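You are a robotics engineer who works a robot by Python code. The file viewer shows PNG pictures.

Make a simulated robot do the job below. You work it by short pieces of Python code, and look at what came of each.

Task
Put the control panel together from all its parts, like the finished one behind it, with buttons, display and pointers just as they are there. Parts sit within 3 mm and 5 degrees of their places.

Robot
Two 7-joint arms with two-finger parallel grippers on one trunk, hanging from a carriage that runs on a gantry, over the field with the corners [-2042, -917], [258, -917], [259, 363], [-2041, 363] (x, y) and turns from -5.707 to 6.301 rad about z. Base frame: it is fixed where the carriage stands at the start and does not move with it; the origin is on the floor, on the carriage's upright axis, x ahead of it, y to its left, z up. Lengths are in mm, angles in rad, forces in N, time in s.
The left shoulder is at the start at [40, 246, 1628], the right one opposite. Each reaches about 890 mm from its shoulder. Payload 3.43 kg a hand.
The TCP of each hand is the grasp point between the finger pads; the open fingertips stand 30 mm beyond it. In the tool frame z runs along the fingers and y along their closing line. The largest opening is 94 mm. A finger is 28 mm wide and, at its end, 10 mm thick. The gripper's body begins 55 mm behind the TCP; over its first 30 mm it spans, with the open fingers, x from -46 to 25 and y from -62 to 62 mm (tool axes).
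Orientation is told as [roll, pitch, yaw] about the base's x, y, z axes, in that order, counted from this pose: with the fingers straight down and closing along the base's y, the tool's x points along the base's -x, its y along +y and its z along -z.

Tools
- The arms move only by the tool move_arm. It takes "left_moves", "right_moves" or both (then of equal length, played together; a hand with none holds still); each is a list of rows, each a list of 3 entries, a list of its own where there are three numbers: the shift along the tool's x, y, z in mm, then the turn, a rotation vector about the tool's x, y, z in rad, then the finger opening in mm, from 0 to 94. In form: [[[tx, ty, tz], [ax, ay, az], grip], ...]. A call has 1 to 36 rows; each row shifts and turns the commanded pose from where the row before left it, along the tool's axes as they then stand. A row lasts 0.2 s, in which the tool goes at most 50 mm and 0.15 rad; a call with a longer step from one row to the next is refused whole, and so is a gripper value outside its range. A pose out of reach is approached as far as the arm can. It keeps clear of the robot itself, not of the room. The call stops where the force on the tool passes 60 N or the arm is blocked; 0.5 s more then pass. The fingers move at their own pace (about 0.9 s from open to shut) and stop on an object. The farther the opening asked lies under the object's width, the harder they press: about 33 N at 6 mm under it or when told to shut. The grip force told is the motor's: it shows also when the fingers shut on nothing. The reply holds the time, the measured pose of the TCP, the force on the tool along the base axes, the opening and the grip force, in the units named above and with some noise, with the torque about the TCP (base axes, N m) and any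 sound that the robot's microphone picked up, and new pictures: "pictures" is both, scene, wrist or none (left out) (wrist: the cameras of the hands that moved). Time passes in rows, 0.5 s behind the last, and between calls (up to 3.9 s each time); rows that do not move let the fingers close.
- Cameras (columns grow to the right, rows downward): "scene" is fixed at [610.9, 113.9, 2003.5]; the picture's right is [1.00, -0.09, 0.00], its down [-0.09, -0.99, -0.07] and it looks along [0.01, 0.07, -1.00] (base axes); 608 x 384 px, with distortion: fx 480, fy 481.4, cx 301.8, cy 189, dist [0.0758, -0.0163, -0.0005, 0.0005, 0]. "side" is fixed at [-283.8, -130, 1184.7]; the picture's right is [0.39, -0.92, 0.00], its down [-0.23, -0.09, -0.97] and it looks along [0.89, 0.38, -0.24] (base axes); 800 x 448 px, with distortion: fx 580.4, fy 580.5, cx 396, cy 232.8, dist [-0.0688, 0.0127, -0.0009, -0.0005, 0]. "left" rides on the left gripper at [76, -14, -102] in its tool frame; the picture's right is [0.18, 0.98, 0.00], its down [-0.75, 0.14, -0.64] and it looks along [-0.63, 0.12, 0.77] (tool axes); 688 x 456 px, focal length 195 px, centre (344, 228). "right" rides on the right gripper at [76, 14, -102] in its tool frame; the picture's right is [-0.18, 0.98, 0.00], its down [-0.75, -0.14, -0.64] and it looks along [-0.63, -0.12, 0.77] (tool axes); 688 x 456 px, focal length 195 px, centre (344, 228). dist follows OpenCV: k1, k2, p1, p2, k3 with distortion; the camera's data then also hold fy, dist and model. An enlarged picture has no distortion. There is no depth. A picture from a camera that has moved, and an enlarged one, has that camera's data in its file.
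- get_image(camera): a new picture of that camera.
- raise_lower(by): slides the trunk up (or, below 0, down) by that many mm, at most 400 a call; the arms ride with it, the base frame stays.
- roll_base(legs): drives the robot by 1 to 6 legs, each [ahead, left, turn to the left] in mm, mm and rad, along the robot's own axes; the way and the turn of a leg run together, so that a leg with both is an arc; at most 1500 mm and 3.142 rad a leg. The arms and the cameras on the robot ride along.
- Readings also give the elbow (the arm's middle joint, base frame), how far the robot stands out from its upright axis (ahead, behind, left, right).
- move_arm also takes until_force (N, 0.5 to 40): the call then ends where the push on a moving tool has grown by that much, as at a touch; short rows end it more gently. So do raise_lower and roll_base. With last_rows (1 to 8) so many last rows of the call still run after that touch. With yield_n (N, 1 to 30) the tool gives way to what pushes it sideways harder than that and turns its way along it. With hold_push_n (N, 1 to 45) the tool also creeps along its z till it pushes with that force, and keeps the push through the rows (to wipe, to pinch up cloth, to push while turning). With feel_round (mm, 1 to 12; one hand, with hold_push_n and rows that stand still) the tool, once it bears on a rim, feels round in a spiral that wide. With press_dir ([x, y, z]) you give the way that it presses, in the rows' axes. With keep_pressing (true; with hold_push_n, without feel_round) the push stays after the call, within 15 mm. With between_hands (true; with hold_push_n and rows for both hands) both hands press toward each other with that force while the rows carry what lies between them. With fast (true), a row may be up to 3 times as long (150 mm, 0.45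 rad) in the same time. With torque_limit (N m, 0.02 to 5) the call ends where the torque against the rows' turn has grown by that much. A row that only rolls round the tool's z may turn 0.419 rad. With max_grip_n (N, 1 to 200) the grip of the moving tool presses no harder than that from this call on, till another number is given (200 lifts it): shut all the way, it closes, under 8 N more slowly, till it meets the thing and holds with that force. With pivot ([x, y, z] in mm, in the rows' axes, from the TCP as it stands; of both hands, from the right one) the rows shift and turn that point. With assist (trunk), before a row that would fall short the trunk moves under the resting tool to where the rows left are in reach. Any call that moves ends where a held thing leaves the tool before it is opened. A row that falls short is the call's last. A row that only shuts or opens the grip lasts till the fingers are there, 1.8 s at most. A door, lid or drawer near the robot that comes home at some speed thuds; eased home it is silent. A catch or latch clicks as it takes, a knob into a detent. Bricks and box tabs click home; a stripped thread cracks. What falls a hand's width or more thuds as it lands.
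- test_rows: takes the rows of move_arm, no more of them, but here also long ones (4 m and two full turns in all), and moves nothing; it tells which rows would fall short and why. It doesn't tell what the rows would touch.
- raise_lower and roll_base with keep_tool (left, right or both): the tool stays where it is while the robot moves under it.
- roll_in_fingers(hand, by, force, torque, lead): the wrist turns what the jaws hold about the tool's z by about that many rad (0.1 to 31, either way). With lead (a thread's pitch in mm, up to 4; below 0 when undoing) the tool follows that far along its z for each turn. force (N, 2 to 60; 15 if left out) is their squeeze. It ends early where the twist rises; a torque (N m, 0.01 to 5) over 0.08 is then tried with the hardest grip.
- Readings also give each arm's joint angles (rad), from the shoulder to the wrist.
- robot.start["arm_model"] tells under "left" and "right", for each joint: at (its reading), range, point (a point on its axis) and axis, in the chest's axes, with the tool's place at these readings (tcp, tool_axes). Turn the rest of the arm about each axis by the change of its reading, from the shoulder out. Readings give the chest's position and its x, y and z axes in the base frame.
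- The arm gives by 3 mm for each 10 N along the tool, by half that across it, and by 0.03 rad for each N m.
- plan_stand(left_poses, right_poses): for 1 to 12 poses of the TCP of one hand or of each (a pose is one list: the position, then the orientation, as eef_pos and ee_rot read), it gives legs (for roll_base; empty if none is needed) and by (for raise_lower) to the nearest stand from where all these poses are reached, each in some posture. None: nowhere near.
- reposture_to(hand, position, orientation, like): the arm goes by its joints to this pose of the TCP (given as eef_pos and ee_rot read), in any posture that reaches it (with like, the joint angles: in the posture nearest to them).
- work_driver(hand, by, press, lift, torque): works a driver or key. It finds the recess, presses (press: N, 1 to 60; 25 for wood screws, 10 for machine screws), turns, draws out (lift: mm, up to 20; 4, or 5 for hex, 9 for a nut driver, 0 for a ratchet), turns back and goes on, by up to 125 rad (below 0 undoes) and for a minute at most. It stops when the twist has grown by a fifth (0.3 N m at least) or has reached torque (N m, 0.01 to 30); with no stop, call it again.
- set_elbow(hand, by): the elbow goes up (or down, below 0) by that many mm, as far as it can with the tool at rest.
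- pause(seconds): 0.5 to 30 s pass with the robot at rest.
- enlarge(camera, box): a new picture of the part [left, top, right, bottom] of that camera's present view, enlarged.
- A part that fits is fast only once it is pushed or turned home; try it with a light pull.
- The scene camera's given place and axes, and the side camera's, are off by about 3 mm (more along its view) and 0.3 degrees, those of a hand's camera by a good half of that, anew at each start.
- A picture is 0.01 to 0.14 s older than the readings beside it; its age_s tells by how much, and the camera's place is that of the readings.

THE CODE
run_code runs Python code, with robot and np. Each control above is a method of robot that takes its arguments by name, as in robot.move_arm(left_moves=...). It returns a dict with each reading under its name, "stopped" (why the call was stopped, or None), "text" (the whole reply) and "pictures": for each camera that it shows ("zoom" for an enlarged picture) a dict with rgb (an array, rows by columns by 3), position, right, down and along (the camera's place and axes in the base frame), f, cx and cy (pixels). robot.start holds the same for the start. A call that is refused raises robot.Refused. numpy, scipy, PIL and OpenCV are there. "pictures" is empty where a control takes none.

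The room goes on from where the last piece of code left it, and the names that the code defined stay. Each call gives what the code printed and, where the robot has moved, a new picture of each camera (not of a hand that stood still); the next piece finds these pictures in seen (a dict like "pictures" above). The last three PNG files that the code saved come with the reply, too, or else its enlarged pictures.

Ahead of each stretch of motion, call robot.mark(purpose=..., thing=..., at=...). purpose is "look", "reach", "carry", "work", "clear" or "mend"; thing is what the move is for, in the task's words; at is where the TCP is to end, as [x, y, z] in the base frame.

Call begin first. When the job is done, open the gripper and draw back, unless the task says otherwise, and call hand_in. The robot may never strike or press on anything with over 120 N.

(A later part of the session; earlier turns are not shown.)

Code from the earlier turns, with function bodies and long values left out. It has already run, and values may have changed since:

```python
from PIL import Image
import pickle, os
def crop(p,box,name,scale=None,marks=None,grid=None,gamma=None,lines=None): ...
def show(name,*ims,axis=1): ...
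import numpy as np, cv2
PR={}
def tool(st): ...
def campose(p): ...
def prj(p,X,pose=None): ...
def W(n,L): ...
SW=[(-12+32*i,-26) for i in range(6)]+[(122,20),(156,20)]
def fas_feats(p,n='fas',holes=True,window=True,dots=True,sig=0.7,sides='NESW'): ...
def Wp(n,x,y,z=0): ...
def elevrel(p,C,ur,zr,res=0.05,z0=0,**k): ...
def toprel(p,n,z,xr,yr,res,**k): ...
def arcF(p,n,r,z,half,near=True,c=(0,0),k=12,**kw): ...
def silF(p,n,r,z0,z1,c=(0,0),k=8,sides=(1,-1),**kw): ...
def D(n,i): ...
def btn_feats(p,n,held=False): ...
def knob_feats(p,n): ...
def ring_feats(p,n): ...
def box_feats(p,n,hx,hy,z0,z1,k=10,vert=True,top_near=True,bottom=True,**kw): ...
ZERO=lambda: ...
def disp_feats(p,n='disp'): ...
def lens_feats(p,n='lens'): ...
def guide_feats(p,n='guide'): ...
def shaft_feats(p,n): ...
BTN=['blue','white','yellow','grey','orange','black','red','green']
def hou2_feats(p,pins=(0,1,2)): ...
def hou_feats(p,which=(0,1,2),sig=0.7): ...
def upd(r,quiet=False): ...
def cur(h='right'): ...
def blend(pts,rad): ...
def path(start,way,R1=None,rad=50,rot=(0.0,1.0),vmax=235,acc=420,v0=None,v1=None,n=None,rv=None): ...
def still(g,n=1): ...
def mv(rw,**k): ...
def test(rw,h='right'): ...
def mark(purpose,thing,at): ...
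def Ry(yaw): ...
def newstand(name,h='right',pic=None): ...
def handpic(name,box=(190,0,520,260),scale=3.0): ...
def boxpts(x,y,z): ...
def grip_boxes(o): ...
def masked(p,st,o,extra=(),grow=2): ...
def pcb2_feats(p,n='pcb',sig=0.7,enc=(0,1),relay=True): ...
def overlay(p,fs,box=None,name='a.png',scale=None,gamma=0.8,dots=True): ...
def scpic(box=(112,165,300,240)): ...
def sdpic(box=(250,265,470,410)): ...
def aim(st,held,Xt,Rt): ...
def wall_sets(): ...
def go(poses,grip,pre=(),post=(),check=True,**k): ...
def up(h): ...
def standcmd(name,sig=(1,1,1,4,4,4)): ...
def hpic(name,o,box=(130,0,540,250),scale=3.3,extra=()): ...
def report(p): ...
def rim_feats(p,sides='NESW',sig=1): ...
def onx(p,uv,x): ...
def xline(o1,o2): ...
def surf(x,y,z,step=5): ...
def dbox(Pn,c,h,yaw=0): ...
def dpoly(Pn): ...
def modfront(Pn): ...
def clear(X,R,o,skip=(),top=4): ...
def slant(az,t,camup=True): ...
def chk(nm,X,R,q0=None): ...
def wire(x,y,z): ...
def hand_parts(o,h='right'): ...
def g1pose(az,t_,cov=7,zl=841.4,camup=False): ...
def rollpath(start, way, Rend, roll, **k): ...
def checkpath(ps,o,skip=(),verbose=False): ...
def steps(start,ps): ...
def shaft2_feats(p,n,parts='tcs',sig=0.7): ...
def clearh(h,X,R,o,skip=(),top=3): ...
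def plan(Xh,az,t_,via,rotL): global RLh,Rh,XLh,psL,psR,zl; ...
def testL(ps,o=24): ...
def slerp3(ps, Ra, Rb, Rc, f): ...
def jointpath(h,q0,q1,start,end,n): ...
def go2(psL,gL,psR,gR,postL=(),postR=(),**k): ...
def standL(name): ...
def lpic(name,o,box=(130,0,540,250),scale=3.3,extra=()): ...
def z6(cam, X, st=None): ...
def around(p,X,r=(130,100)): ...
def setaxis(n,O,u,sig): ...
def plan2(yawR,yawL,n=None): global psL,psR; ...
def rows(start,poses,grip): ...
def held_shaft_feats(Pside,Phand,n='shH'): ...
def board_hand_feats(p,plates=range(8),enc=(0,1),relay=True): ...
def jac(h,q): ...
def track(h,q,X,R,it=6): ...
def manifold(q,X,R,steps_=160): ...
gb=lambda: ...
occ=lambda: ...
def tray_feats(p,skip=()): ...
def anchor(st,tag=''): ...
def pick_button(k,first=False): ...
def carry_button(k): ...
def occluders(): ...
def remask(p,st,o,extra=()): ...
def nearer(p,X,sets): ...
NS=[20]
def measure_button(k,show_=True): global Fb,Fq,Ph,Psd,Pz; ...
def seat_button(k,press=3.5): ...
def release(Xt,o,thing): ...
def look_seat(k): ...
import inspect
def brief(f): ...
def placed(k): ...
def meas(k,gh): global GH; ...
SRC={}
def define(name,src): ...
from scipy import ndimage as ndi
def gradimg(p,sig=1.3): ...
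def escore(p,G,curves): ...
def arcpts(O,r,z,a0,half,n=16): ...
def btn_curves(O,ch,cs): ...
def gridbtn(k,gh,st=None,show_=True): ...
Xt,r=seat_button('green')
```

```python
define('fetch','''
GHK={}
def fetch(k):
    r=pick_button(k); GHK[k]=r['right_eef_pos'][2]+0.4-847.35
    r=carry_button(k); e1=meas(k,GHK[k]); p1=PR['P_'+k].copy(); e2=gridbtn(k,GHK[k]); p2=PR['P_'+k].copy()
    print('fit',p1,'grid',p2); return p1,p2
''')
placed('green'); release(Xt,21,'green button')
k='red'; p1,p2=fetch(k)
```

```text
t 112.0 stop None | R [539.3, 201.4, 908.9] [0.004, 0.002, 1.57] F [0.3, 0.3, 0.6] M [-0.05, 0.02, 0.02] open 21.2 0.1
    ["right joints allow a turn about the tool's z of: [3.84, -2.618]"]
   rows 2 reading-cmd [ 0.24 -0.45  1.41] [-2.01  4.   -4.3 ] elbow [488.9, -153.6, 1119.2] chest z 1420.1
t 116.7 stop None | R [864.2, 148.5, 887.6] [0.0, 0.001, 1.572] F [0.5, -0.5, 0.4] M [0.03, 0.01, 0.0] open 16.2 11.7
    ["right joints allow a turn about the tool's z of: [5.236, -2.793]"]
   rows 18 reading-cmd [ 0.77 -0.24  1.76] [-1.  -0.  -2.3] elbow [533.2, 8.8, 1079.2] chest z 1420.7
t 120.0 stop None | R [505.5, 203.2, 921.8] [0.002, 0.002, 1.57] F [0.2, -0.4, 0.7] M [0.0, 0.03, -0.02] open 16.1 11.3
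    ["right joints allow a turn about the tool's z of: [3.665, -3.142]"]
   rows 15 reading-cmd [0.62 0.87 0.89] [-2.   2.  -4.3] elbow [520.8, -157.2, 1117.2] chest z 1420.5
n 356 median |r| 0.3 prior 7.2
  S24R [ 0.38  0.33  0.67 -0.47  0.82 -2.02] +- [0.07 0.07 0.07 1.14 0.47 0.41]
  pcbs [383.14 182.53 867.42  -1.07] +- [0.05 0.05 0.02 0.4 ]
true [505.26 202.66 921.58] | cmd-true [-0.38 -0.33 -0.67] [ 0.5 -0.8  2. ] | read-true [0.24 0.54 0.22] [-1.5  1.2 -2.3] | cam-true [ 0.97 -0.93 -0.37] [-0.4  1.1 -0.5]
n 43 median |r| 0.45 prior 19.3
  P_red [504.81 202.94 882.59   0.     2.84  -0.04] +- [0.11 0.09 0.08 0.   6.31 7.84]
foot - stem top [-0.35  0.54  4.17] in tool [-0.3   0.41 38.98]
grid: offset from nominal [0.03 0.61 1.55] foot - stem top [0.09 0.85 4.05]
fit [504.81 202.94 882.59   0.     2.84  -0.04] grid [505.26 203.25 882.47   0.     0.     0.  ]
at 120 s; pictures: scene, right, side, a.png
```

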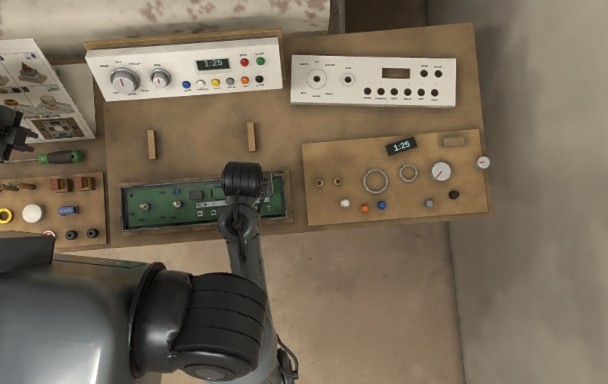

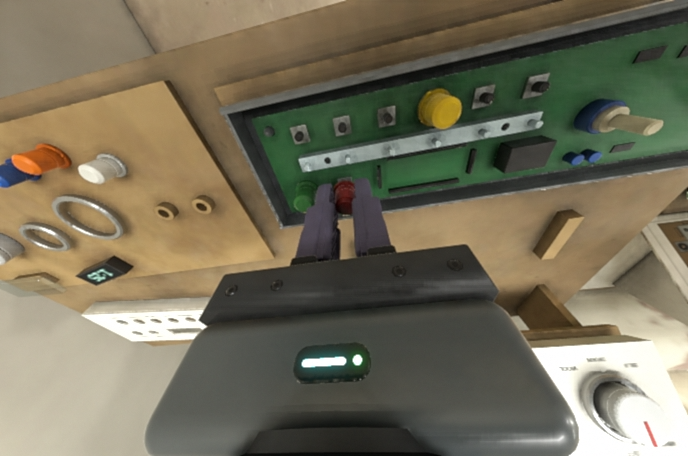

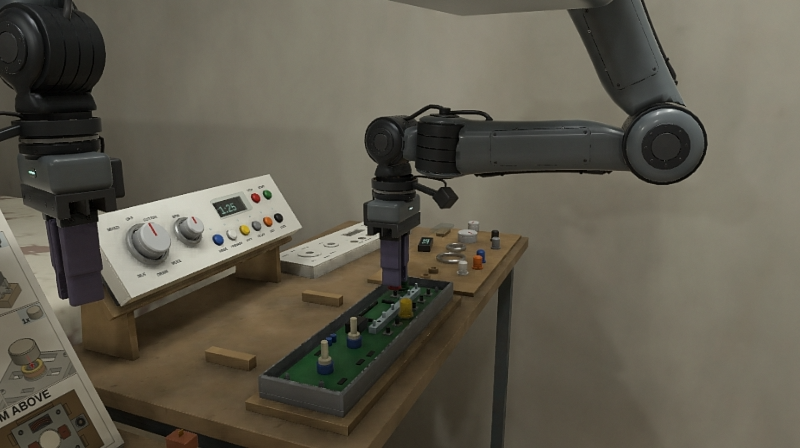

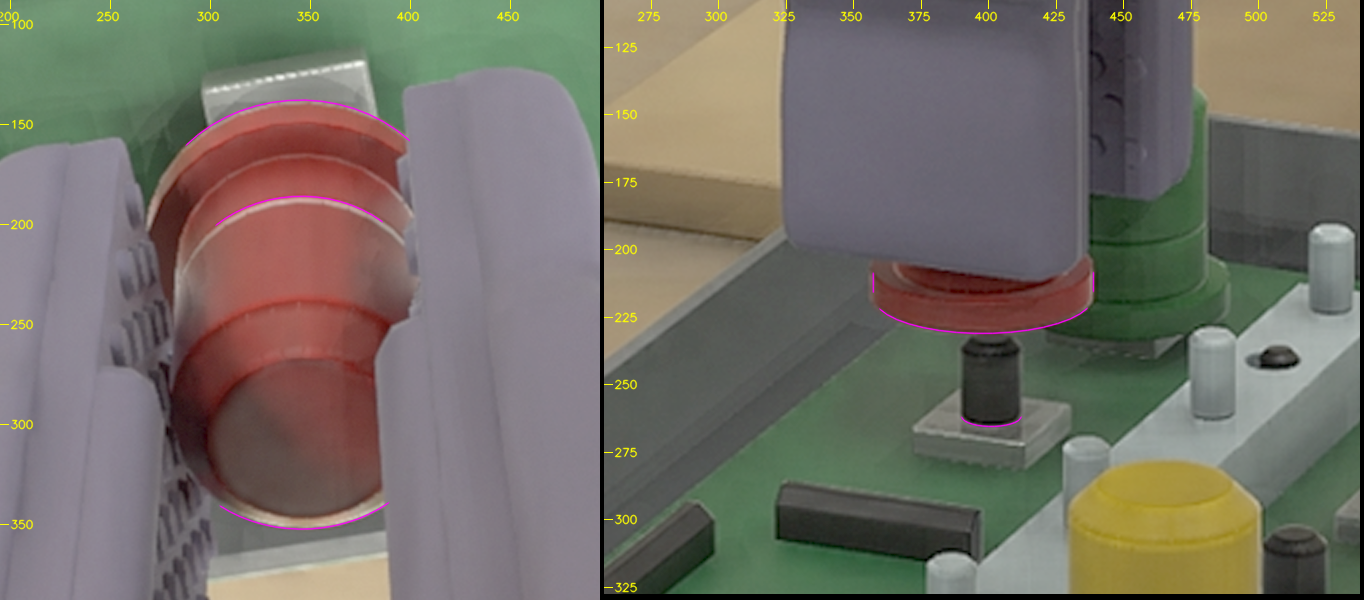

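```python
define('seat','''
def seat(k,p1,p2,w=0.5):
    global Xt
    PR['P_'+k]=np.r_[w*p1[:3]+(1-w)*p2[:3],0,0,0]
    Xt,r=seat_button(k); dz=r['right_eef_pos'][2]-Xt[2]; print('SEAT',k,'dz',round(dz,2),'F',r['right_ft_force'])
    assert r['stopped'] is None and dz<2.0 and 4<r['right_ft_force'][2]<16
    placed(k); release(Xt,21,k+' button')
''')
seat('red',p1,p2)
k='black'; p1,p2=fetch(k)
```

```text
t 121.7 stop None | R [506.4, 201.6, 909.3] [0.002, 0.001, 1.572] F [-0.8, -1.6, 8.3] M [-0.05, 0.04, 0.06] open 16.6 11.6
    ["right joints allow a turn about the tool's z of: [3.665, -3.491]"]
   rows 7 reading-cmd [ 1.02 -0.36  3.33] [-1.   2.  -2.3] elbow [517.9, -158.0, 1115.9] chest z 1420.7
SEAT red dz -0.17 F [-0.8, -1.6, 8.3]
t 122.5 stop None | R [506.5, 201.6, 909.2] [0.002, 0.001, 1.572] F [-0.4, 0.2, -0.5] M [0.0, -0.01, 0.0] open 21.2 0.1
    ["right joints allow a turn about the tool's z of: [3.665, -3.316]"]
   rows 2 reading-cmd [ 1.12 -0.36 -0.27] [-1.   2.  -2.3] elbow [517.9, -158.0, 1115.9] chest z 1420.4
t 127.9 stop None | R [976.0, 152.5, 885.1] [0.002, -0.001, 1.573] F [-0.6, -0.5, 0.2] M [0.0, 0.02, -0.01] open 16.3 12.7
    ["right joints allow a turn about the tool's z of: [6.283, -3.84]"]
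   rows 21 reading-cmd [ 0.54 -0.53 -0.66] [ 0.99  2.   -1.3 ] elbow [628.2, 48.3, 1107.2] chest z 1420.3
t 131.8 stop None | R [531.6, 155.7, 920.7] [0.002, -0.001, 1.573] F [-0.3, 0.2, 0.5] M [0.0, -0.01, -0.02] open 16.3 12.2
    ["right joints allow a turn about the tool's z of: [3.84, -2.269]"]
   rows 17 reading-cmd [ 0.49 -0.68 -0.22] [ 0.99  2.   -1.3 ] elbow [483.4, -199.3, 1145.6] chest z 1420.5
n 316 median |r| 0.3 prior 3.2
  S25R [ 0.47 -0.35 -0.97  2.18  0.54 -0.74] +- [0.08 0.08 0.1  0.8  0.45 0.45]
  pcbs [383.16 182.55 867.43  -1.4 ] +- [0.07 0.04 0.02 0.4 ]
true [531.59 156.03 919.95] | cmd-true [-0.47  0.35  0.97] [-2.2 -0.5  0.7] | read-true [ 0.01 -0.33  0.75] [-1.2  1.5 -0.5] | cam-true [ 1.42 -1.16  1.31] [ 0.3  1.5 -1.7]
n 42 median |r| 0.41 prior 6.8
  P_black [531.83 156.93 881.99   0.    22.87   6.42] +- [0.09 0.07 0.08 0.   5.57 7.95]
foot - stem top [0.7  0.59 3.57] in tool [-0.82 -0.26 37.96]
grid: offset from nominal [0.09 0.67 0.16] foot - stem top [0.53 0.44 3.53]
fit [531.83 156.93 881.99   0.    22.87   6.42] grid [531.65 156.79 881.96   0.     0.     0.  ]
at 132 s; pictures: scene, right, side, a.png
```

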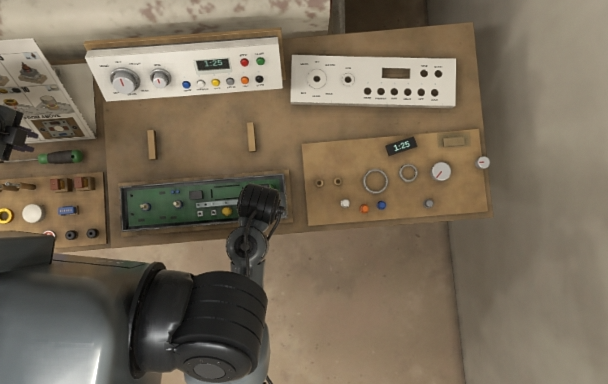

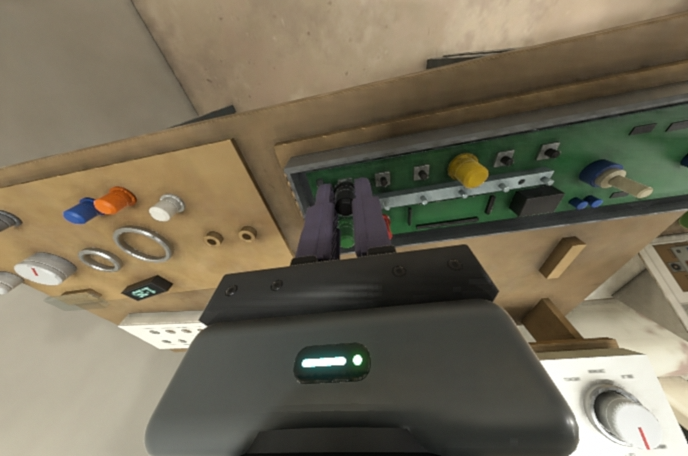

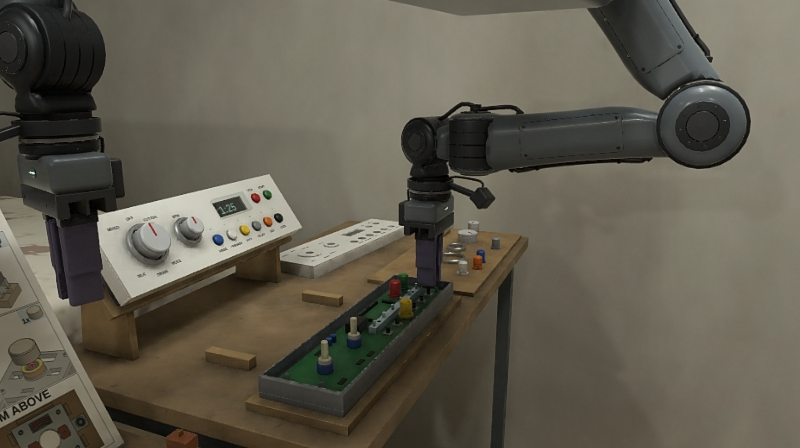

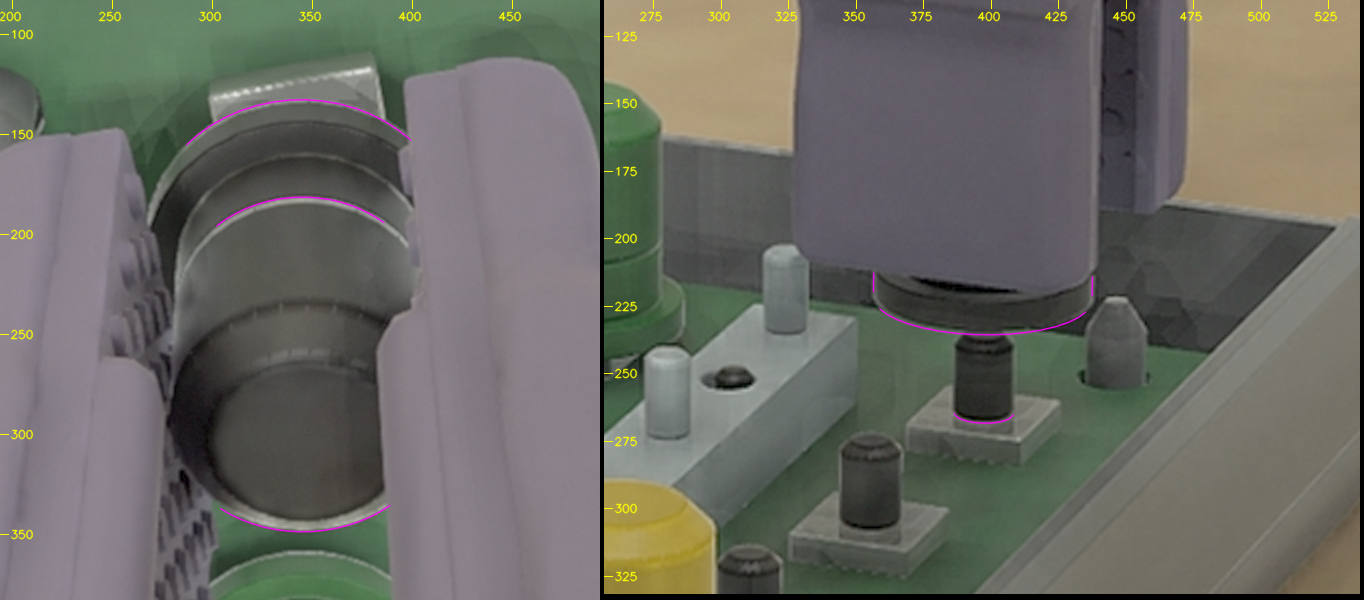

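```python
print(PR['gh'],PR['pcbs'])
seat('black',p1,p2)
k='orange'; p1,p2=fetch(k)
```

```text
[450.72 176.8  867.94   1.06  -9.19  -0.66] [383.16 182.55 867.43  -1.4 ]
t 133.5 stop None | R [531.3, 156.0, 907.8] [0.002, -0.001, 1.573] F [-0.4, 0.6, 8.7] M [0.04, 0.01, -0.02] open 16.3 12.1
    ["right joints allow a turn about the tool's z of: [4.014, -2.618]"]
   rows 7 reading-cmd [0.33 0.49 2.9 ] [ 0.99  2.   -1.3 ] elbow [477.7, -198.5, 1145.8] chest z 1420.7
SEAT black dz -0.6 F [-0.4, 0.6, 8.7]
t 134.4 stop None | R [529.9, 156.4, 908.1] [0.002, -0.001, 1.573] F [0.5, -0.5, -0.4] M [-0.04, -0.03, 0.0] open 21.5 0.0
    ["right joints allow a turn about the tool's z of: [4.014, -2.618]"]
   rows 2 reading-cmd [-1.07  0.89 -0.3 ] [ 0.99  2.   -1.3 ] elbow [481.4, -196.8, 1147.8] chest z 1420.5
t 139.1 stop None | R [759.9, 137.0, 885.0] [0.002, -0.001, 1.573] F [0.0, -0.6, 0.9] M [-0.01, -0.02, -0.05] open 16.3 11.9
    ["right joints allow a turn about the tool's z of: [5.061, -0.873]"]
   rows 16 reading-cmd [-0.22 -0.03 -0.94] [ 0.99  2.   -1.3 ] elbow [447.7, -37.4, 1084.4] chest z 1420.5
t 142.1 stop None | R [499.2, 157.0, 922.6] [0.004, -0.001, 1.571] F [0.1, 0.0, -0.1] M [-0.04, -0.01, 0.03] open 16.3 11.7
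    ["right joints allow a turn about the tool's z of: [3.665, -3.491]"]
   rows 13 reading-cmd [0.08 0.61 1.67] [ 0.99  4.   -3.29] elbow [529.9, -202.1, 1148.4] chest z 1420.8
n 337 median |r| 0.28 prior 3.5
  S26R [ 0.03 -0.15  0.24  2.51  2.32 -1.69] +- [0.08 0.06 0.06 0.8  0.39 0.42]
  pcbs [383.18 182.57 867.43  -1.47] +- [0.06 0.04 0.02 0.4 ]
true [499.16 156.24 921.17] | cmd-true [-0.03  0.15 -0.24] [-2.5 -2.3  1.7] | read-true [0.04 0.76 1.43] [-1.5  1.7 -1.6] | cam-true [ 1.09 -0.66 -0.08] [-0.9  0.8 -1.3]
n 47 median |r| 0.49 prior 2.2
  P_orange [499.12 156.62 882.92   0.   -13.61   2.94] +- [0.09 0.06 0.08 0.   5.57 7.88]
foot - stem top [-0.01  0.22  4.49] in tool [-0.28 -0.06 38.25]
grid: offset from nominal [-0.05  0.29 -0.21] foot - stem top [-0.12  0.22  4.48]
fit [499.12 156.62 882.92   0.   -13.61   2.94] grid [499.02 156.62 882.9    0.     0.     0.  ]
at 142 s; pictures: scene, right, side, a.png
```

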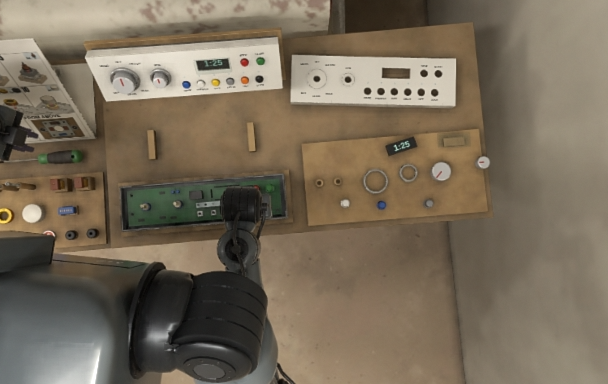

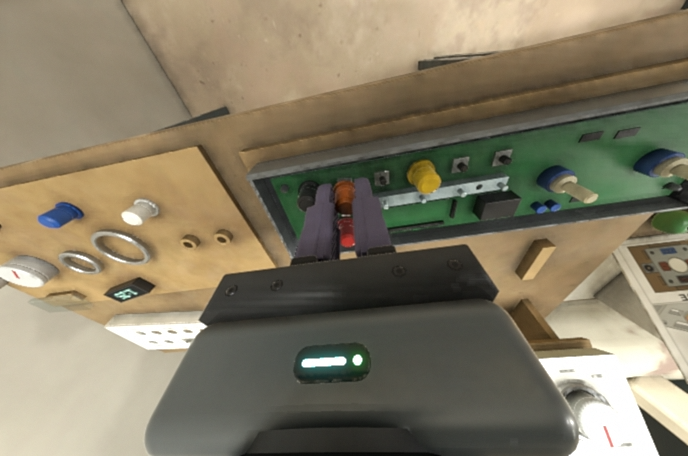

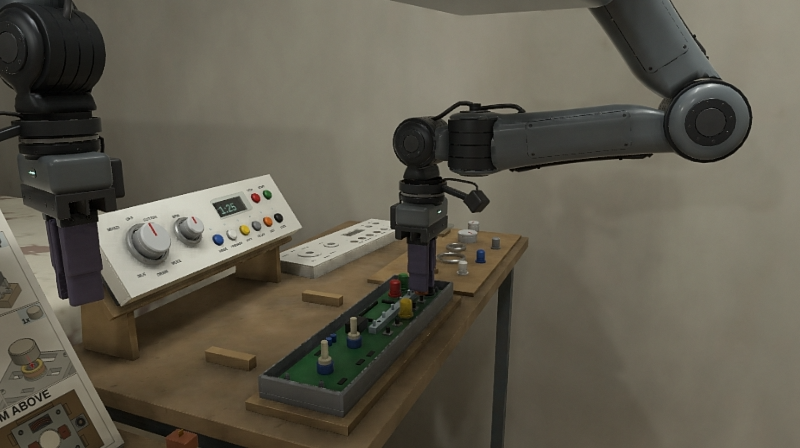

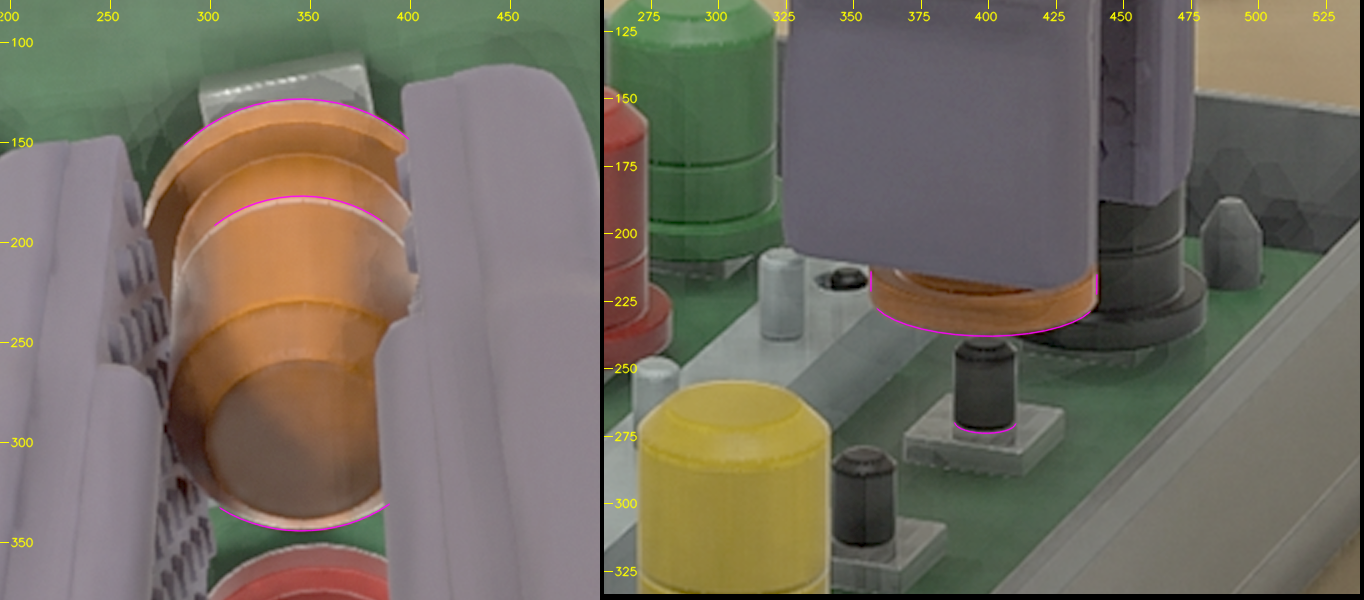

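```python
seat('orange',p1,p2)
k='grey'; p1,p2=fetch(k)
```

```text
t 143.8 stop None | R [500.0, 155.9, 909.1] [0.004, -0.001, 1.573] F [0.0, -1.3, 8.8] M [-0.04, 0.0, 0.01] open 16.3 11.8
    ["right joints allow a turn about the tool's z of: [3.84, -3.665]"]
   rows 7 reading-cmd [ 0.78 -0.12  3.92] [ 0.99  4.   -1.29] elbow [519.4, -202.8, 1149.7] chest z 1421.0
SEAT orange dz 0.42 F [0.0, -1.3, 8.8]
t 144.7 stop None | R [500.0, 156.0, 909.0] [0.004, -0.001, 1.573] F [0.4, -0.3, 0.9] M [0.0, -0.02, -0.02] open 21.6 0.0
    ["right joints allow a turn about the tool's z of: [3.665, -3.665]"]
   rows 2 reading-cmd [ 0.78 -0.02  0.32] [ 0.99  4.   -1.29] elbow [519.3, -200.2, 1148.7] chest z 1420.7
t 149.6 stop None | R [913.7, 137.0, 885.5] [0.002, -0.002, 1.573] F [-0.3, 0.2, 0.8] M [-0.03, 0.02, -0.03] open 16.8 11.6
    ["right joints allow a turn about the tool's z of: [5.411, -2.967]"]
   rows 19 reading-cmd [ 0.3  -0.3  -0.37] [ 1.99  2.01 -1.29] elbow [572.3, 24.7, 1088.8] chest z 1420.5
t 153.5 stop None | R [467.1, 157.3, 920.9] [0.004, -0.002, 1.573] F [0.0, -0.5, 0.5] M [-0.01, -0.02, -0.01] open 16.8 12.3
    ["right joints allow a turn about the tool's z of: [3.491, -3.665]"]
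   rows 17 reading-cmd [-0.04  0.85 -0.03] [ 1.99  4.01 -1.29] elbow [563.8, -186.8, 1145.6] chest z 1420.6
n 361 median |r| 0.32 prior 7.8
  S27R [ 0.09  0.25  0.74  4.36  3.15 -0.68] +- [0.08 0.06 0.05 0.77 0.29 0.37]
  pcbs [383.41 182.58 867.44  -1.36] +- [0.06 0.04 0.02 0.38]
true [467.23 156.7  921.67] | cmd-true [-0.09 -0.25 -0.74] [-4.4 -3.1  0.7] | read-true [-0.13  0.6  -0.77] [-2.4  0.9 -0.6] | cam-true [1.22 0.35 1.49] [ 0.9 -0.5 -1.7]
n 36 median |r| 0.32 prior 1.1
  P_grey [467.11 156.92 883.5    0.     4.87   1.08] +- [0.08 0.06 0.11 0.   7.02 8.1 ]
foot - stem top [-0.27  0.46  5.06] in tool [-0.06 -0.   38.17]
grid: offset from nominal [-0.06  0.05  0.27] foot - stem top [-0.33  0.45  4.95]
fit [467.11 156.92 883.5    0.     4.87   1.08] grid [467.05 156.92 883.39   0.     0.     0.  ]
at 153 s; pictures: scene, right, side, a.png
```

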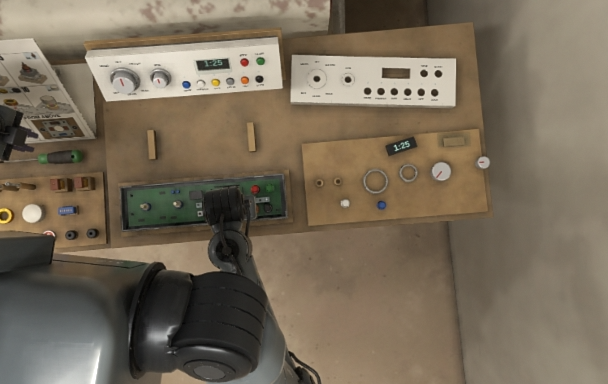

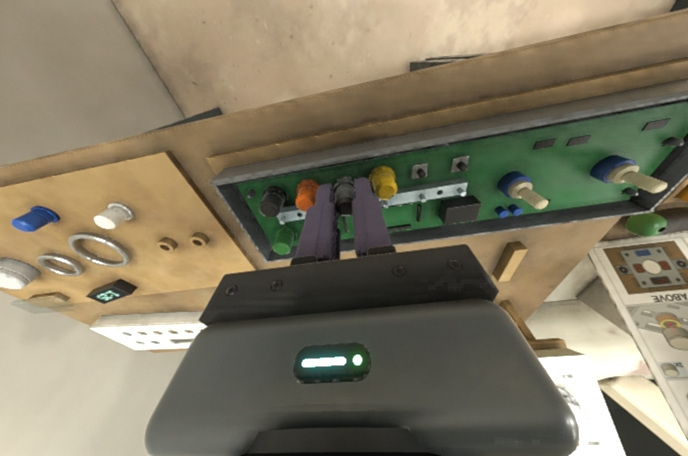

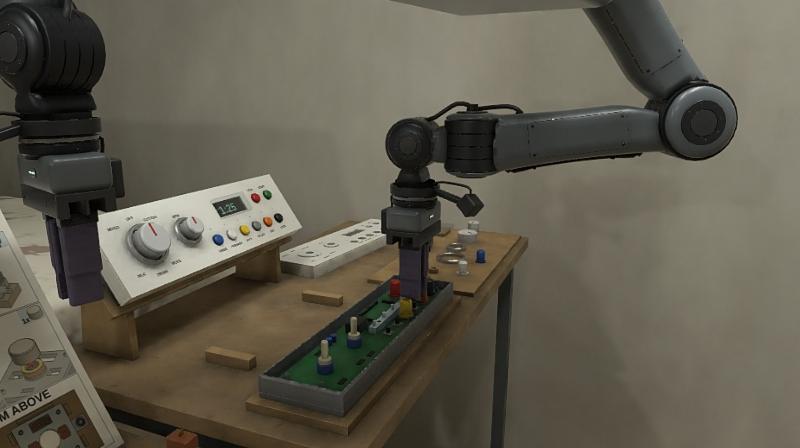

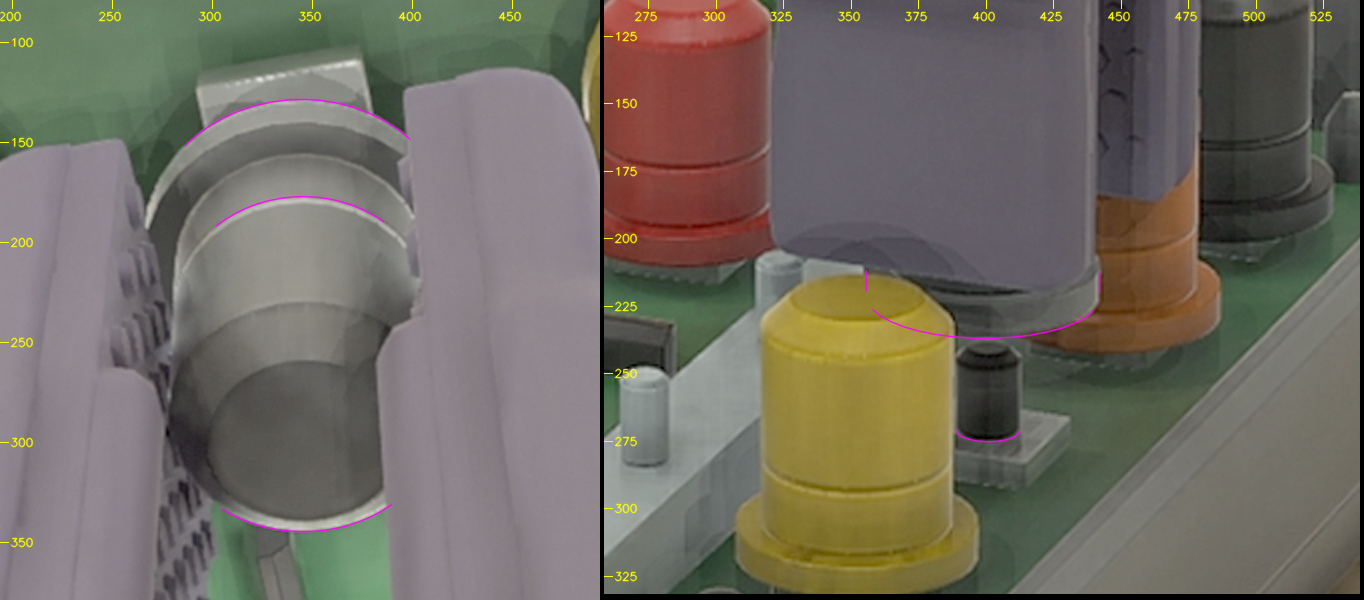

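```python
seat('grey',p1,p2)
k='white'; p1,p2=fetch(k)
```

```text
t 155.1 stop None | R [468.5, 156.6, 907.1] [0.004, -0.002, 1.573] F [-0.7, -2.1, 8.3] M [-0.03, 0.0, 0.02] open 16.8 11.9
    ["right joints allow a turn about the tool's z of: [3.491, -4.014]"]
   rows 7 reading-cmd [0.97 0.36 1.93] [ 1.99  4.01 -1.29] elbow [561.3, -192.0, 1148.2] chest z 1420.8
SEAT grey dz -1.57 F [-0.7, -2.1, 8.3]
t 156.0 stop None | R [468.5, 156.5, 906.9] [0.004, -0.002, 1.573] F [-0.5, 0.4, -0.4] M [-0.02, -0.04, 0.0] open 21.5 0.1
    ["right joints allow a turn about the tool's z of: [3.491, -4.014]"]
   rows 2 reading-cmd [ 0.97  0.26 -1.77] [ 1.99  4.01 -1.29] elbow [560.5, -188.0, 1146.0] chest z 1420.6
t 160.5 stop None | R [717.6, 154.1, 885.1] [0.004, 0.001, 1.574] F [-0.3, -0.4, 0.5] M [-0.01, 0.01, 0.0] open 16.7 12.2
    ["right joints allow a turn about the tool's z of: [4.887, -0.175]"]
   rows 16 reading-cmd [ 0.8   0.15 -0.63] [-1.01  4.   -0.3 ] elbow [435.8, -64.5, 1095.0] chest z 1420.6
t 163.8 stop None | R [403.1, 155.8, 921.8] [-0.001, -0.001, 1.575] F [0.3, -0.7, -0.7] M [0.03, -0.04, 0.01] open 16.7 11.5
    ["right joints allow a turn about the tool's z of: [2.967, -4.189]"]
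   rows 14 reading-cmd [-0.28 -0.75  0.86] [ 1.  -1.   0.7] elbow [609.7, -140.5, 1130.5] chest z 1420.7
n 374 median |r| 0.32 prior 5.8
  S28R [-0.18 -0.71  0.08  0.76 -0.31 -0.39] +- [0.09 0.05 0.03 0.7  0.29 0.35]
  pcbs [383.66 182.57 867.43  -1.02] +- [0.05 0.04 0.02 0.39]
true [403.2  155.84 921.03] | cmd-true [ 0.18  0.71 -0.08] [-0.8  0.3  0.4] | read-true [-0.1  -0.04  0.77] [ 0.2 -0.7  1.1] | cam-true [ 2.5  -0.81  0.94] [-1.   1.3  0.7]
n 44 median |r| 0.25 prior 3.7
  P_white [403.04 155.85 883.46   0.    -9.65   4.91] +- [0.09 0.06 0.08 0.   5.7  8.01]
foot - stem top [-0.6  -0.7   5.04] in tool [ 0.01  0.18 37.57]
grid: offset from nominal [-0.16 -0.06  0.59] foot - stem top [-0.58 -0.75  5.04]
fit [403.04 155.85 883.46   0.    -9.65   4.91] grid [403.05 155.8  883.47   0.     0.     0.  ]
at 164 s; pictures: scene, right, side, a.png
```

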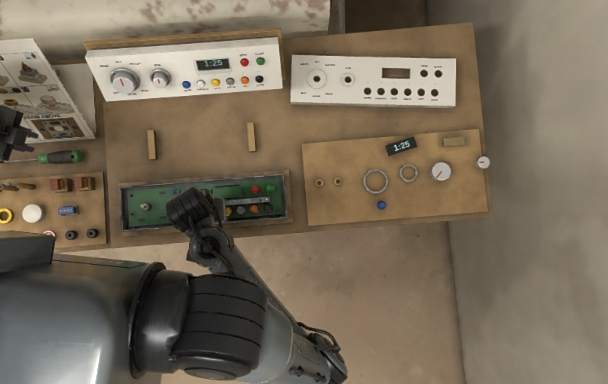

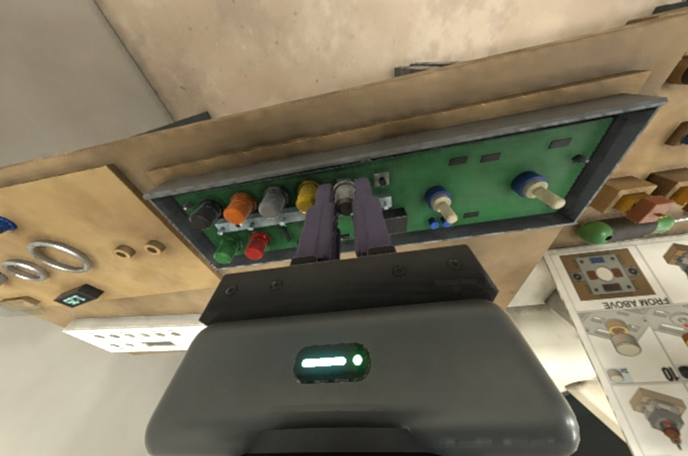

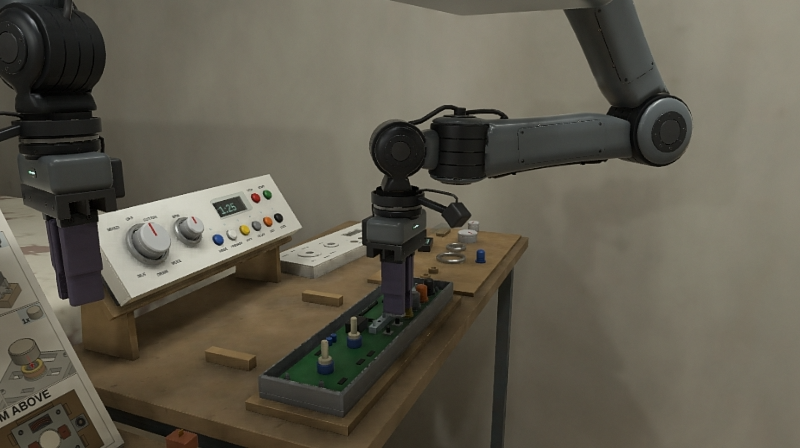

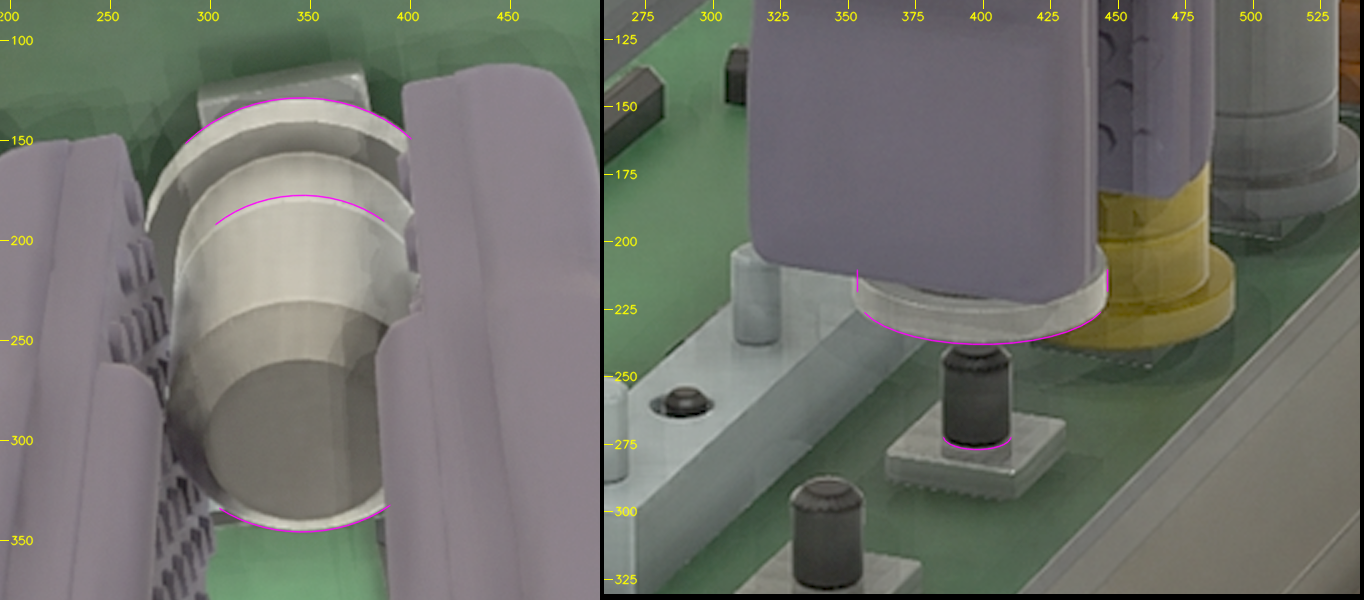

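```python
seat('white',p1,p2)
k='blue'; p1,p2=fetch(k)
```

```text
t 165.5 stop None | R [404.0, 157.4, 907.8] [0.003, 0.001, 1.575] F [0.3, -1.1, 8.1] M [-0.05, 0.02, 0.0] open 16.6 12.0
    ["right joints allow a turn about the tool's z of: [3.142, -4.363]"]
   rows 7 reading-cmd [0.21 0.84 3.31] [-1.01  3.    0.7 ] elbow [606.6, -141.3, 1131.8] chest z 1420.9
SEAT white dz -0.19 F [0.3, -1.1, 8.1]
t 166.3 stop None | R [404.0, 157.4, 907.7] [0.003, 0.001, 1.575] F [0.4, 0.3, -0.9] M [-0.02, 0.03, 0.01] open 21.4 0.1
    ["right joints allow a turn about the tool's z of: [3.142, -4.363]"]
   rows 2 reading-cmd [ 0.21  0.84 -0.29] [-1.01  3.    0.7 ] elbow [606.6, -141.3, 1131.8] chest z 1420.7
t 171.3 stop None | R [802.1, 143.1, 885.7] [0.003, -0.001, 1.575] F [-0.7, -0.2, -1.1] M [0.0, 0.02, 0.0] open 16.3 12.7
    ["right joints allow a turn about the tool's z of: [5.061, -2.793]"]
   rows 19 reading-cmd [-0.32  1.24 -0.25] [0.99 3.   0.71] elbow [486.0, -19.7, 1079.4] chest z 1420.4
t 175.1 stop None | R [372.4, 158.3, 920.7] [0.003, 0.001, 1.575] F [0.6, 0.6, -0.6] M [0.0, -0.04, 0.0] open 16.3 13.2
    ["right joints allow a turn about the tool's z of: [2.793, -4.363]"]
   rows 17 reading-cmd [ 0.77  1.72 -0.23] [-1.01  3.    0.7 ] elbow [614.0, -113.5, 1117.0] chest z 1420.9
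n 349 median |r| 0.34 prior 4.0
  S29R [ 0.78  1.1  -0.68  1.29  2.08  1.32] +- [0.09 0.05 0.04 0.75 0.32 0.37]
  pcbs [383.75 182.54 867.41  -1.44] +- [0.05 0.04 0.02 0.44]
true [372.41 157.68 920.24] | cmd-true [-0.78 -1.1   0.68] [-1.3 -2.1 -1.3] | read-true [-0.01  0.62  0.46] [-2.3  0.9 -0.6] | cam-true [ 0.06 -0.54  1.71] [-1.4  0.4 -1.3]
n 46 median |r| 0.3 prior 2.5
  P_blue [372.62 157.71 881.61  -0.   -12.2    1.75] +- [0.09 0.06 0.07 0.   5.32 7.66]
foot - stem top [0.91 1.15 3.21] in tool [ 0.02 -0.29 38.63]
grid: offset from nominal [-0.   -0.16  0.17] foot - stem top [0.62 1.01 3.26]
fit [372.62 157.71 881.61  -0.   -12.2    1.75] grid [372.33 157.57 881.66   0.     0.     0.  ]
at 175 s; pictures: scene, right, side, a.png
```

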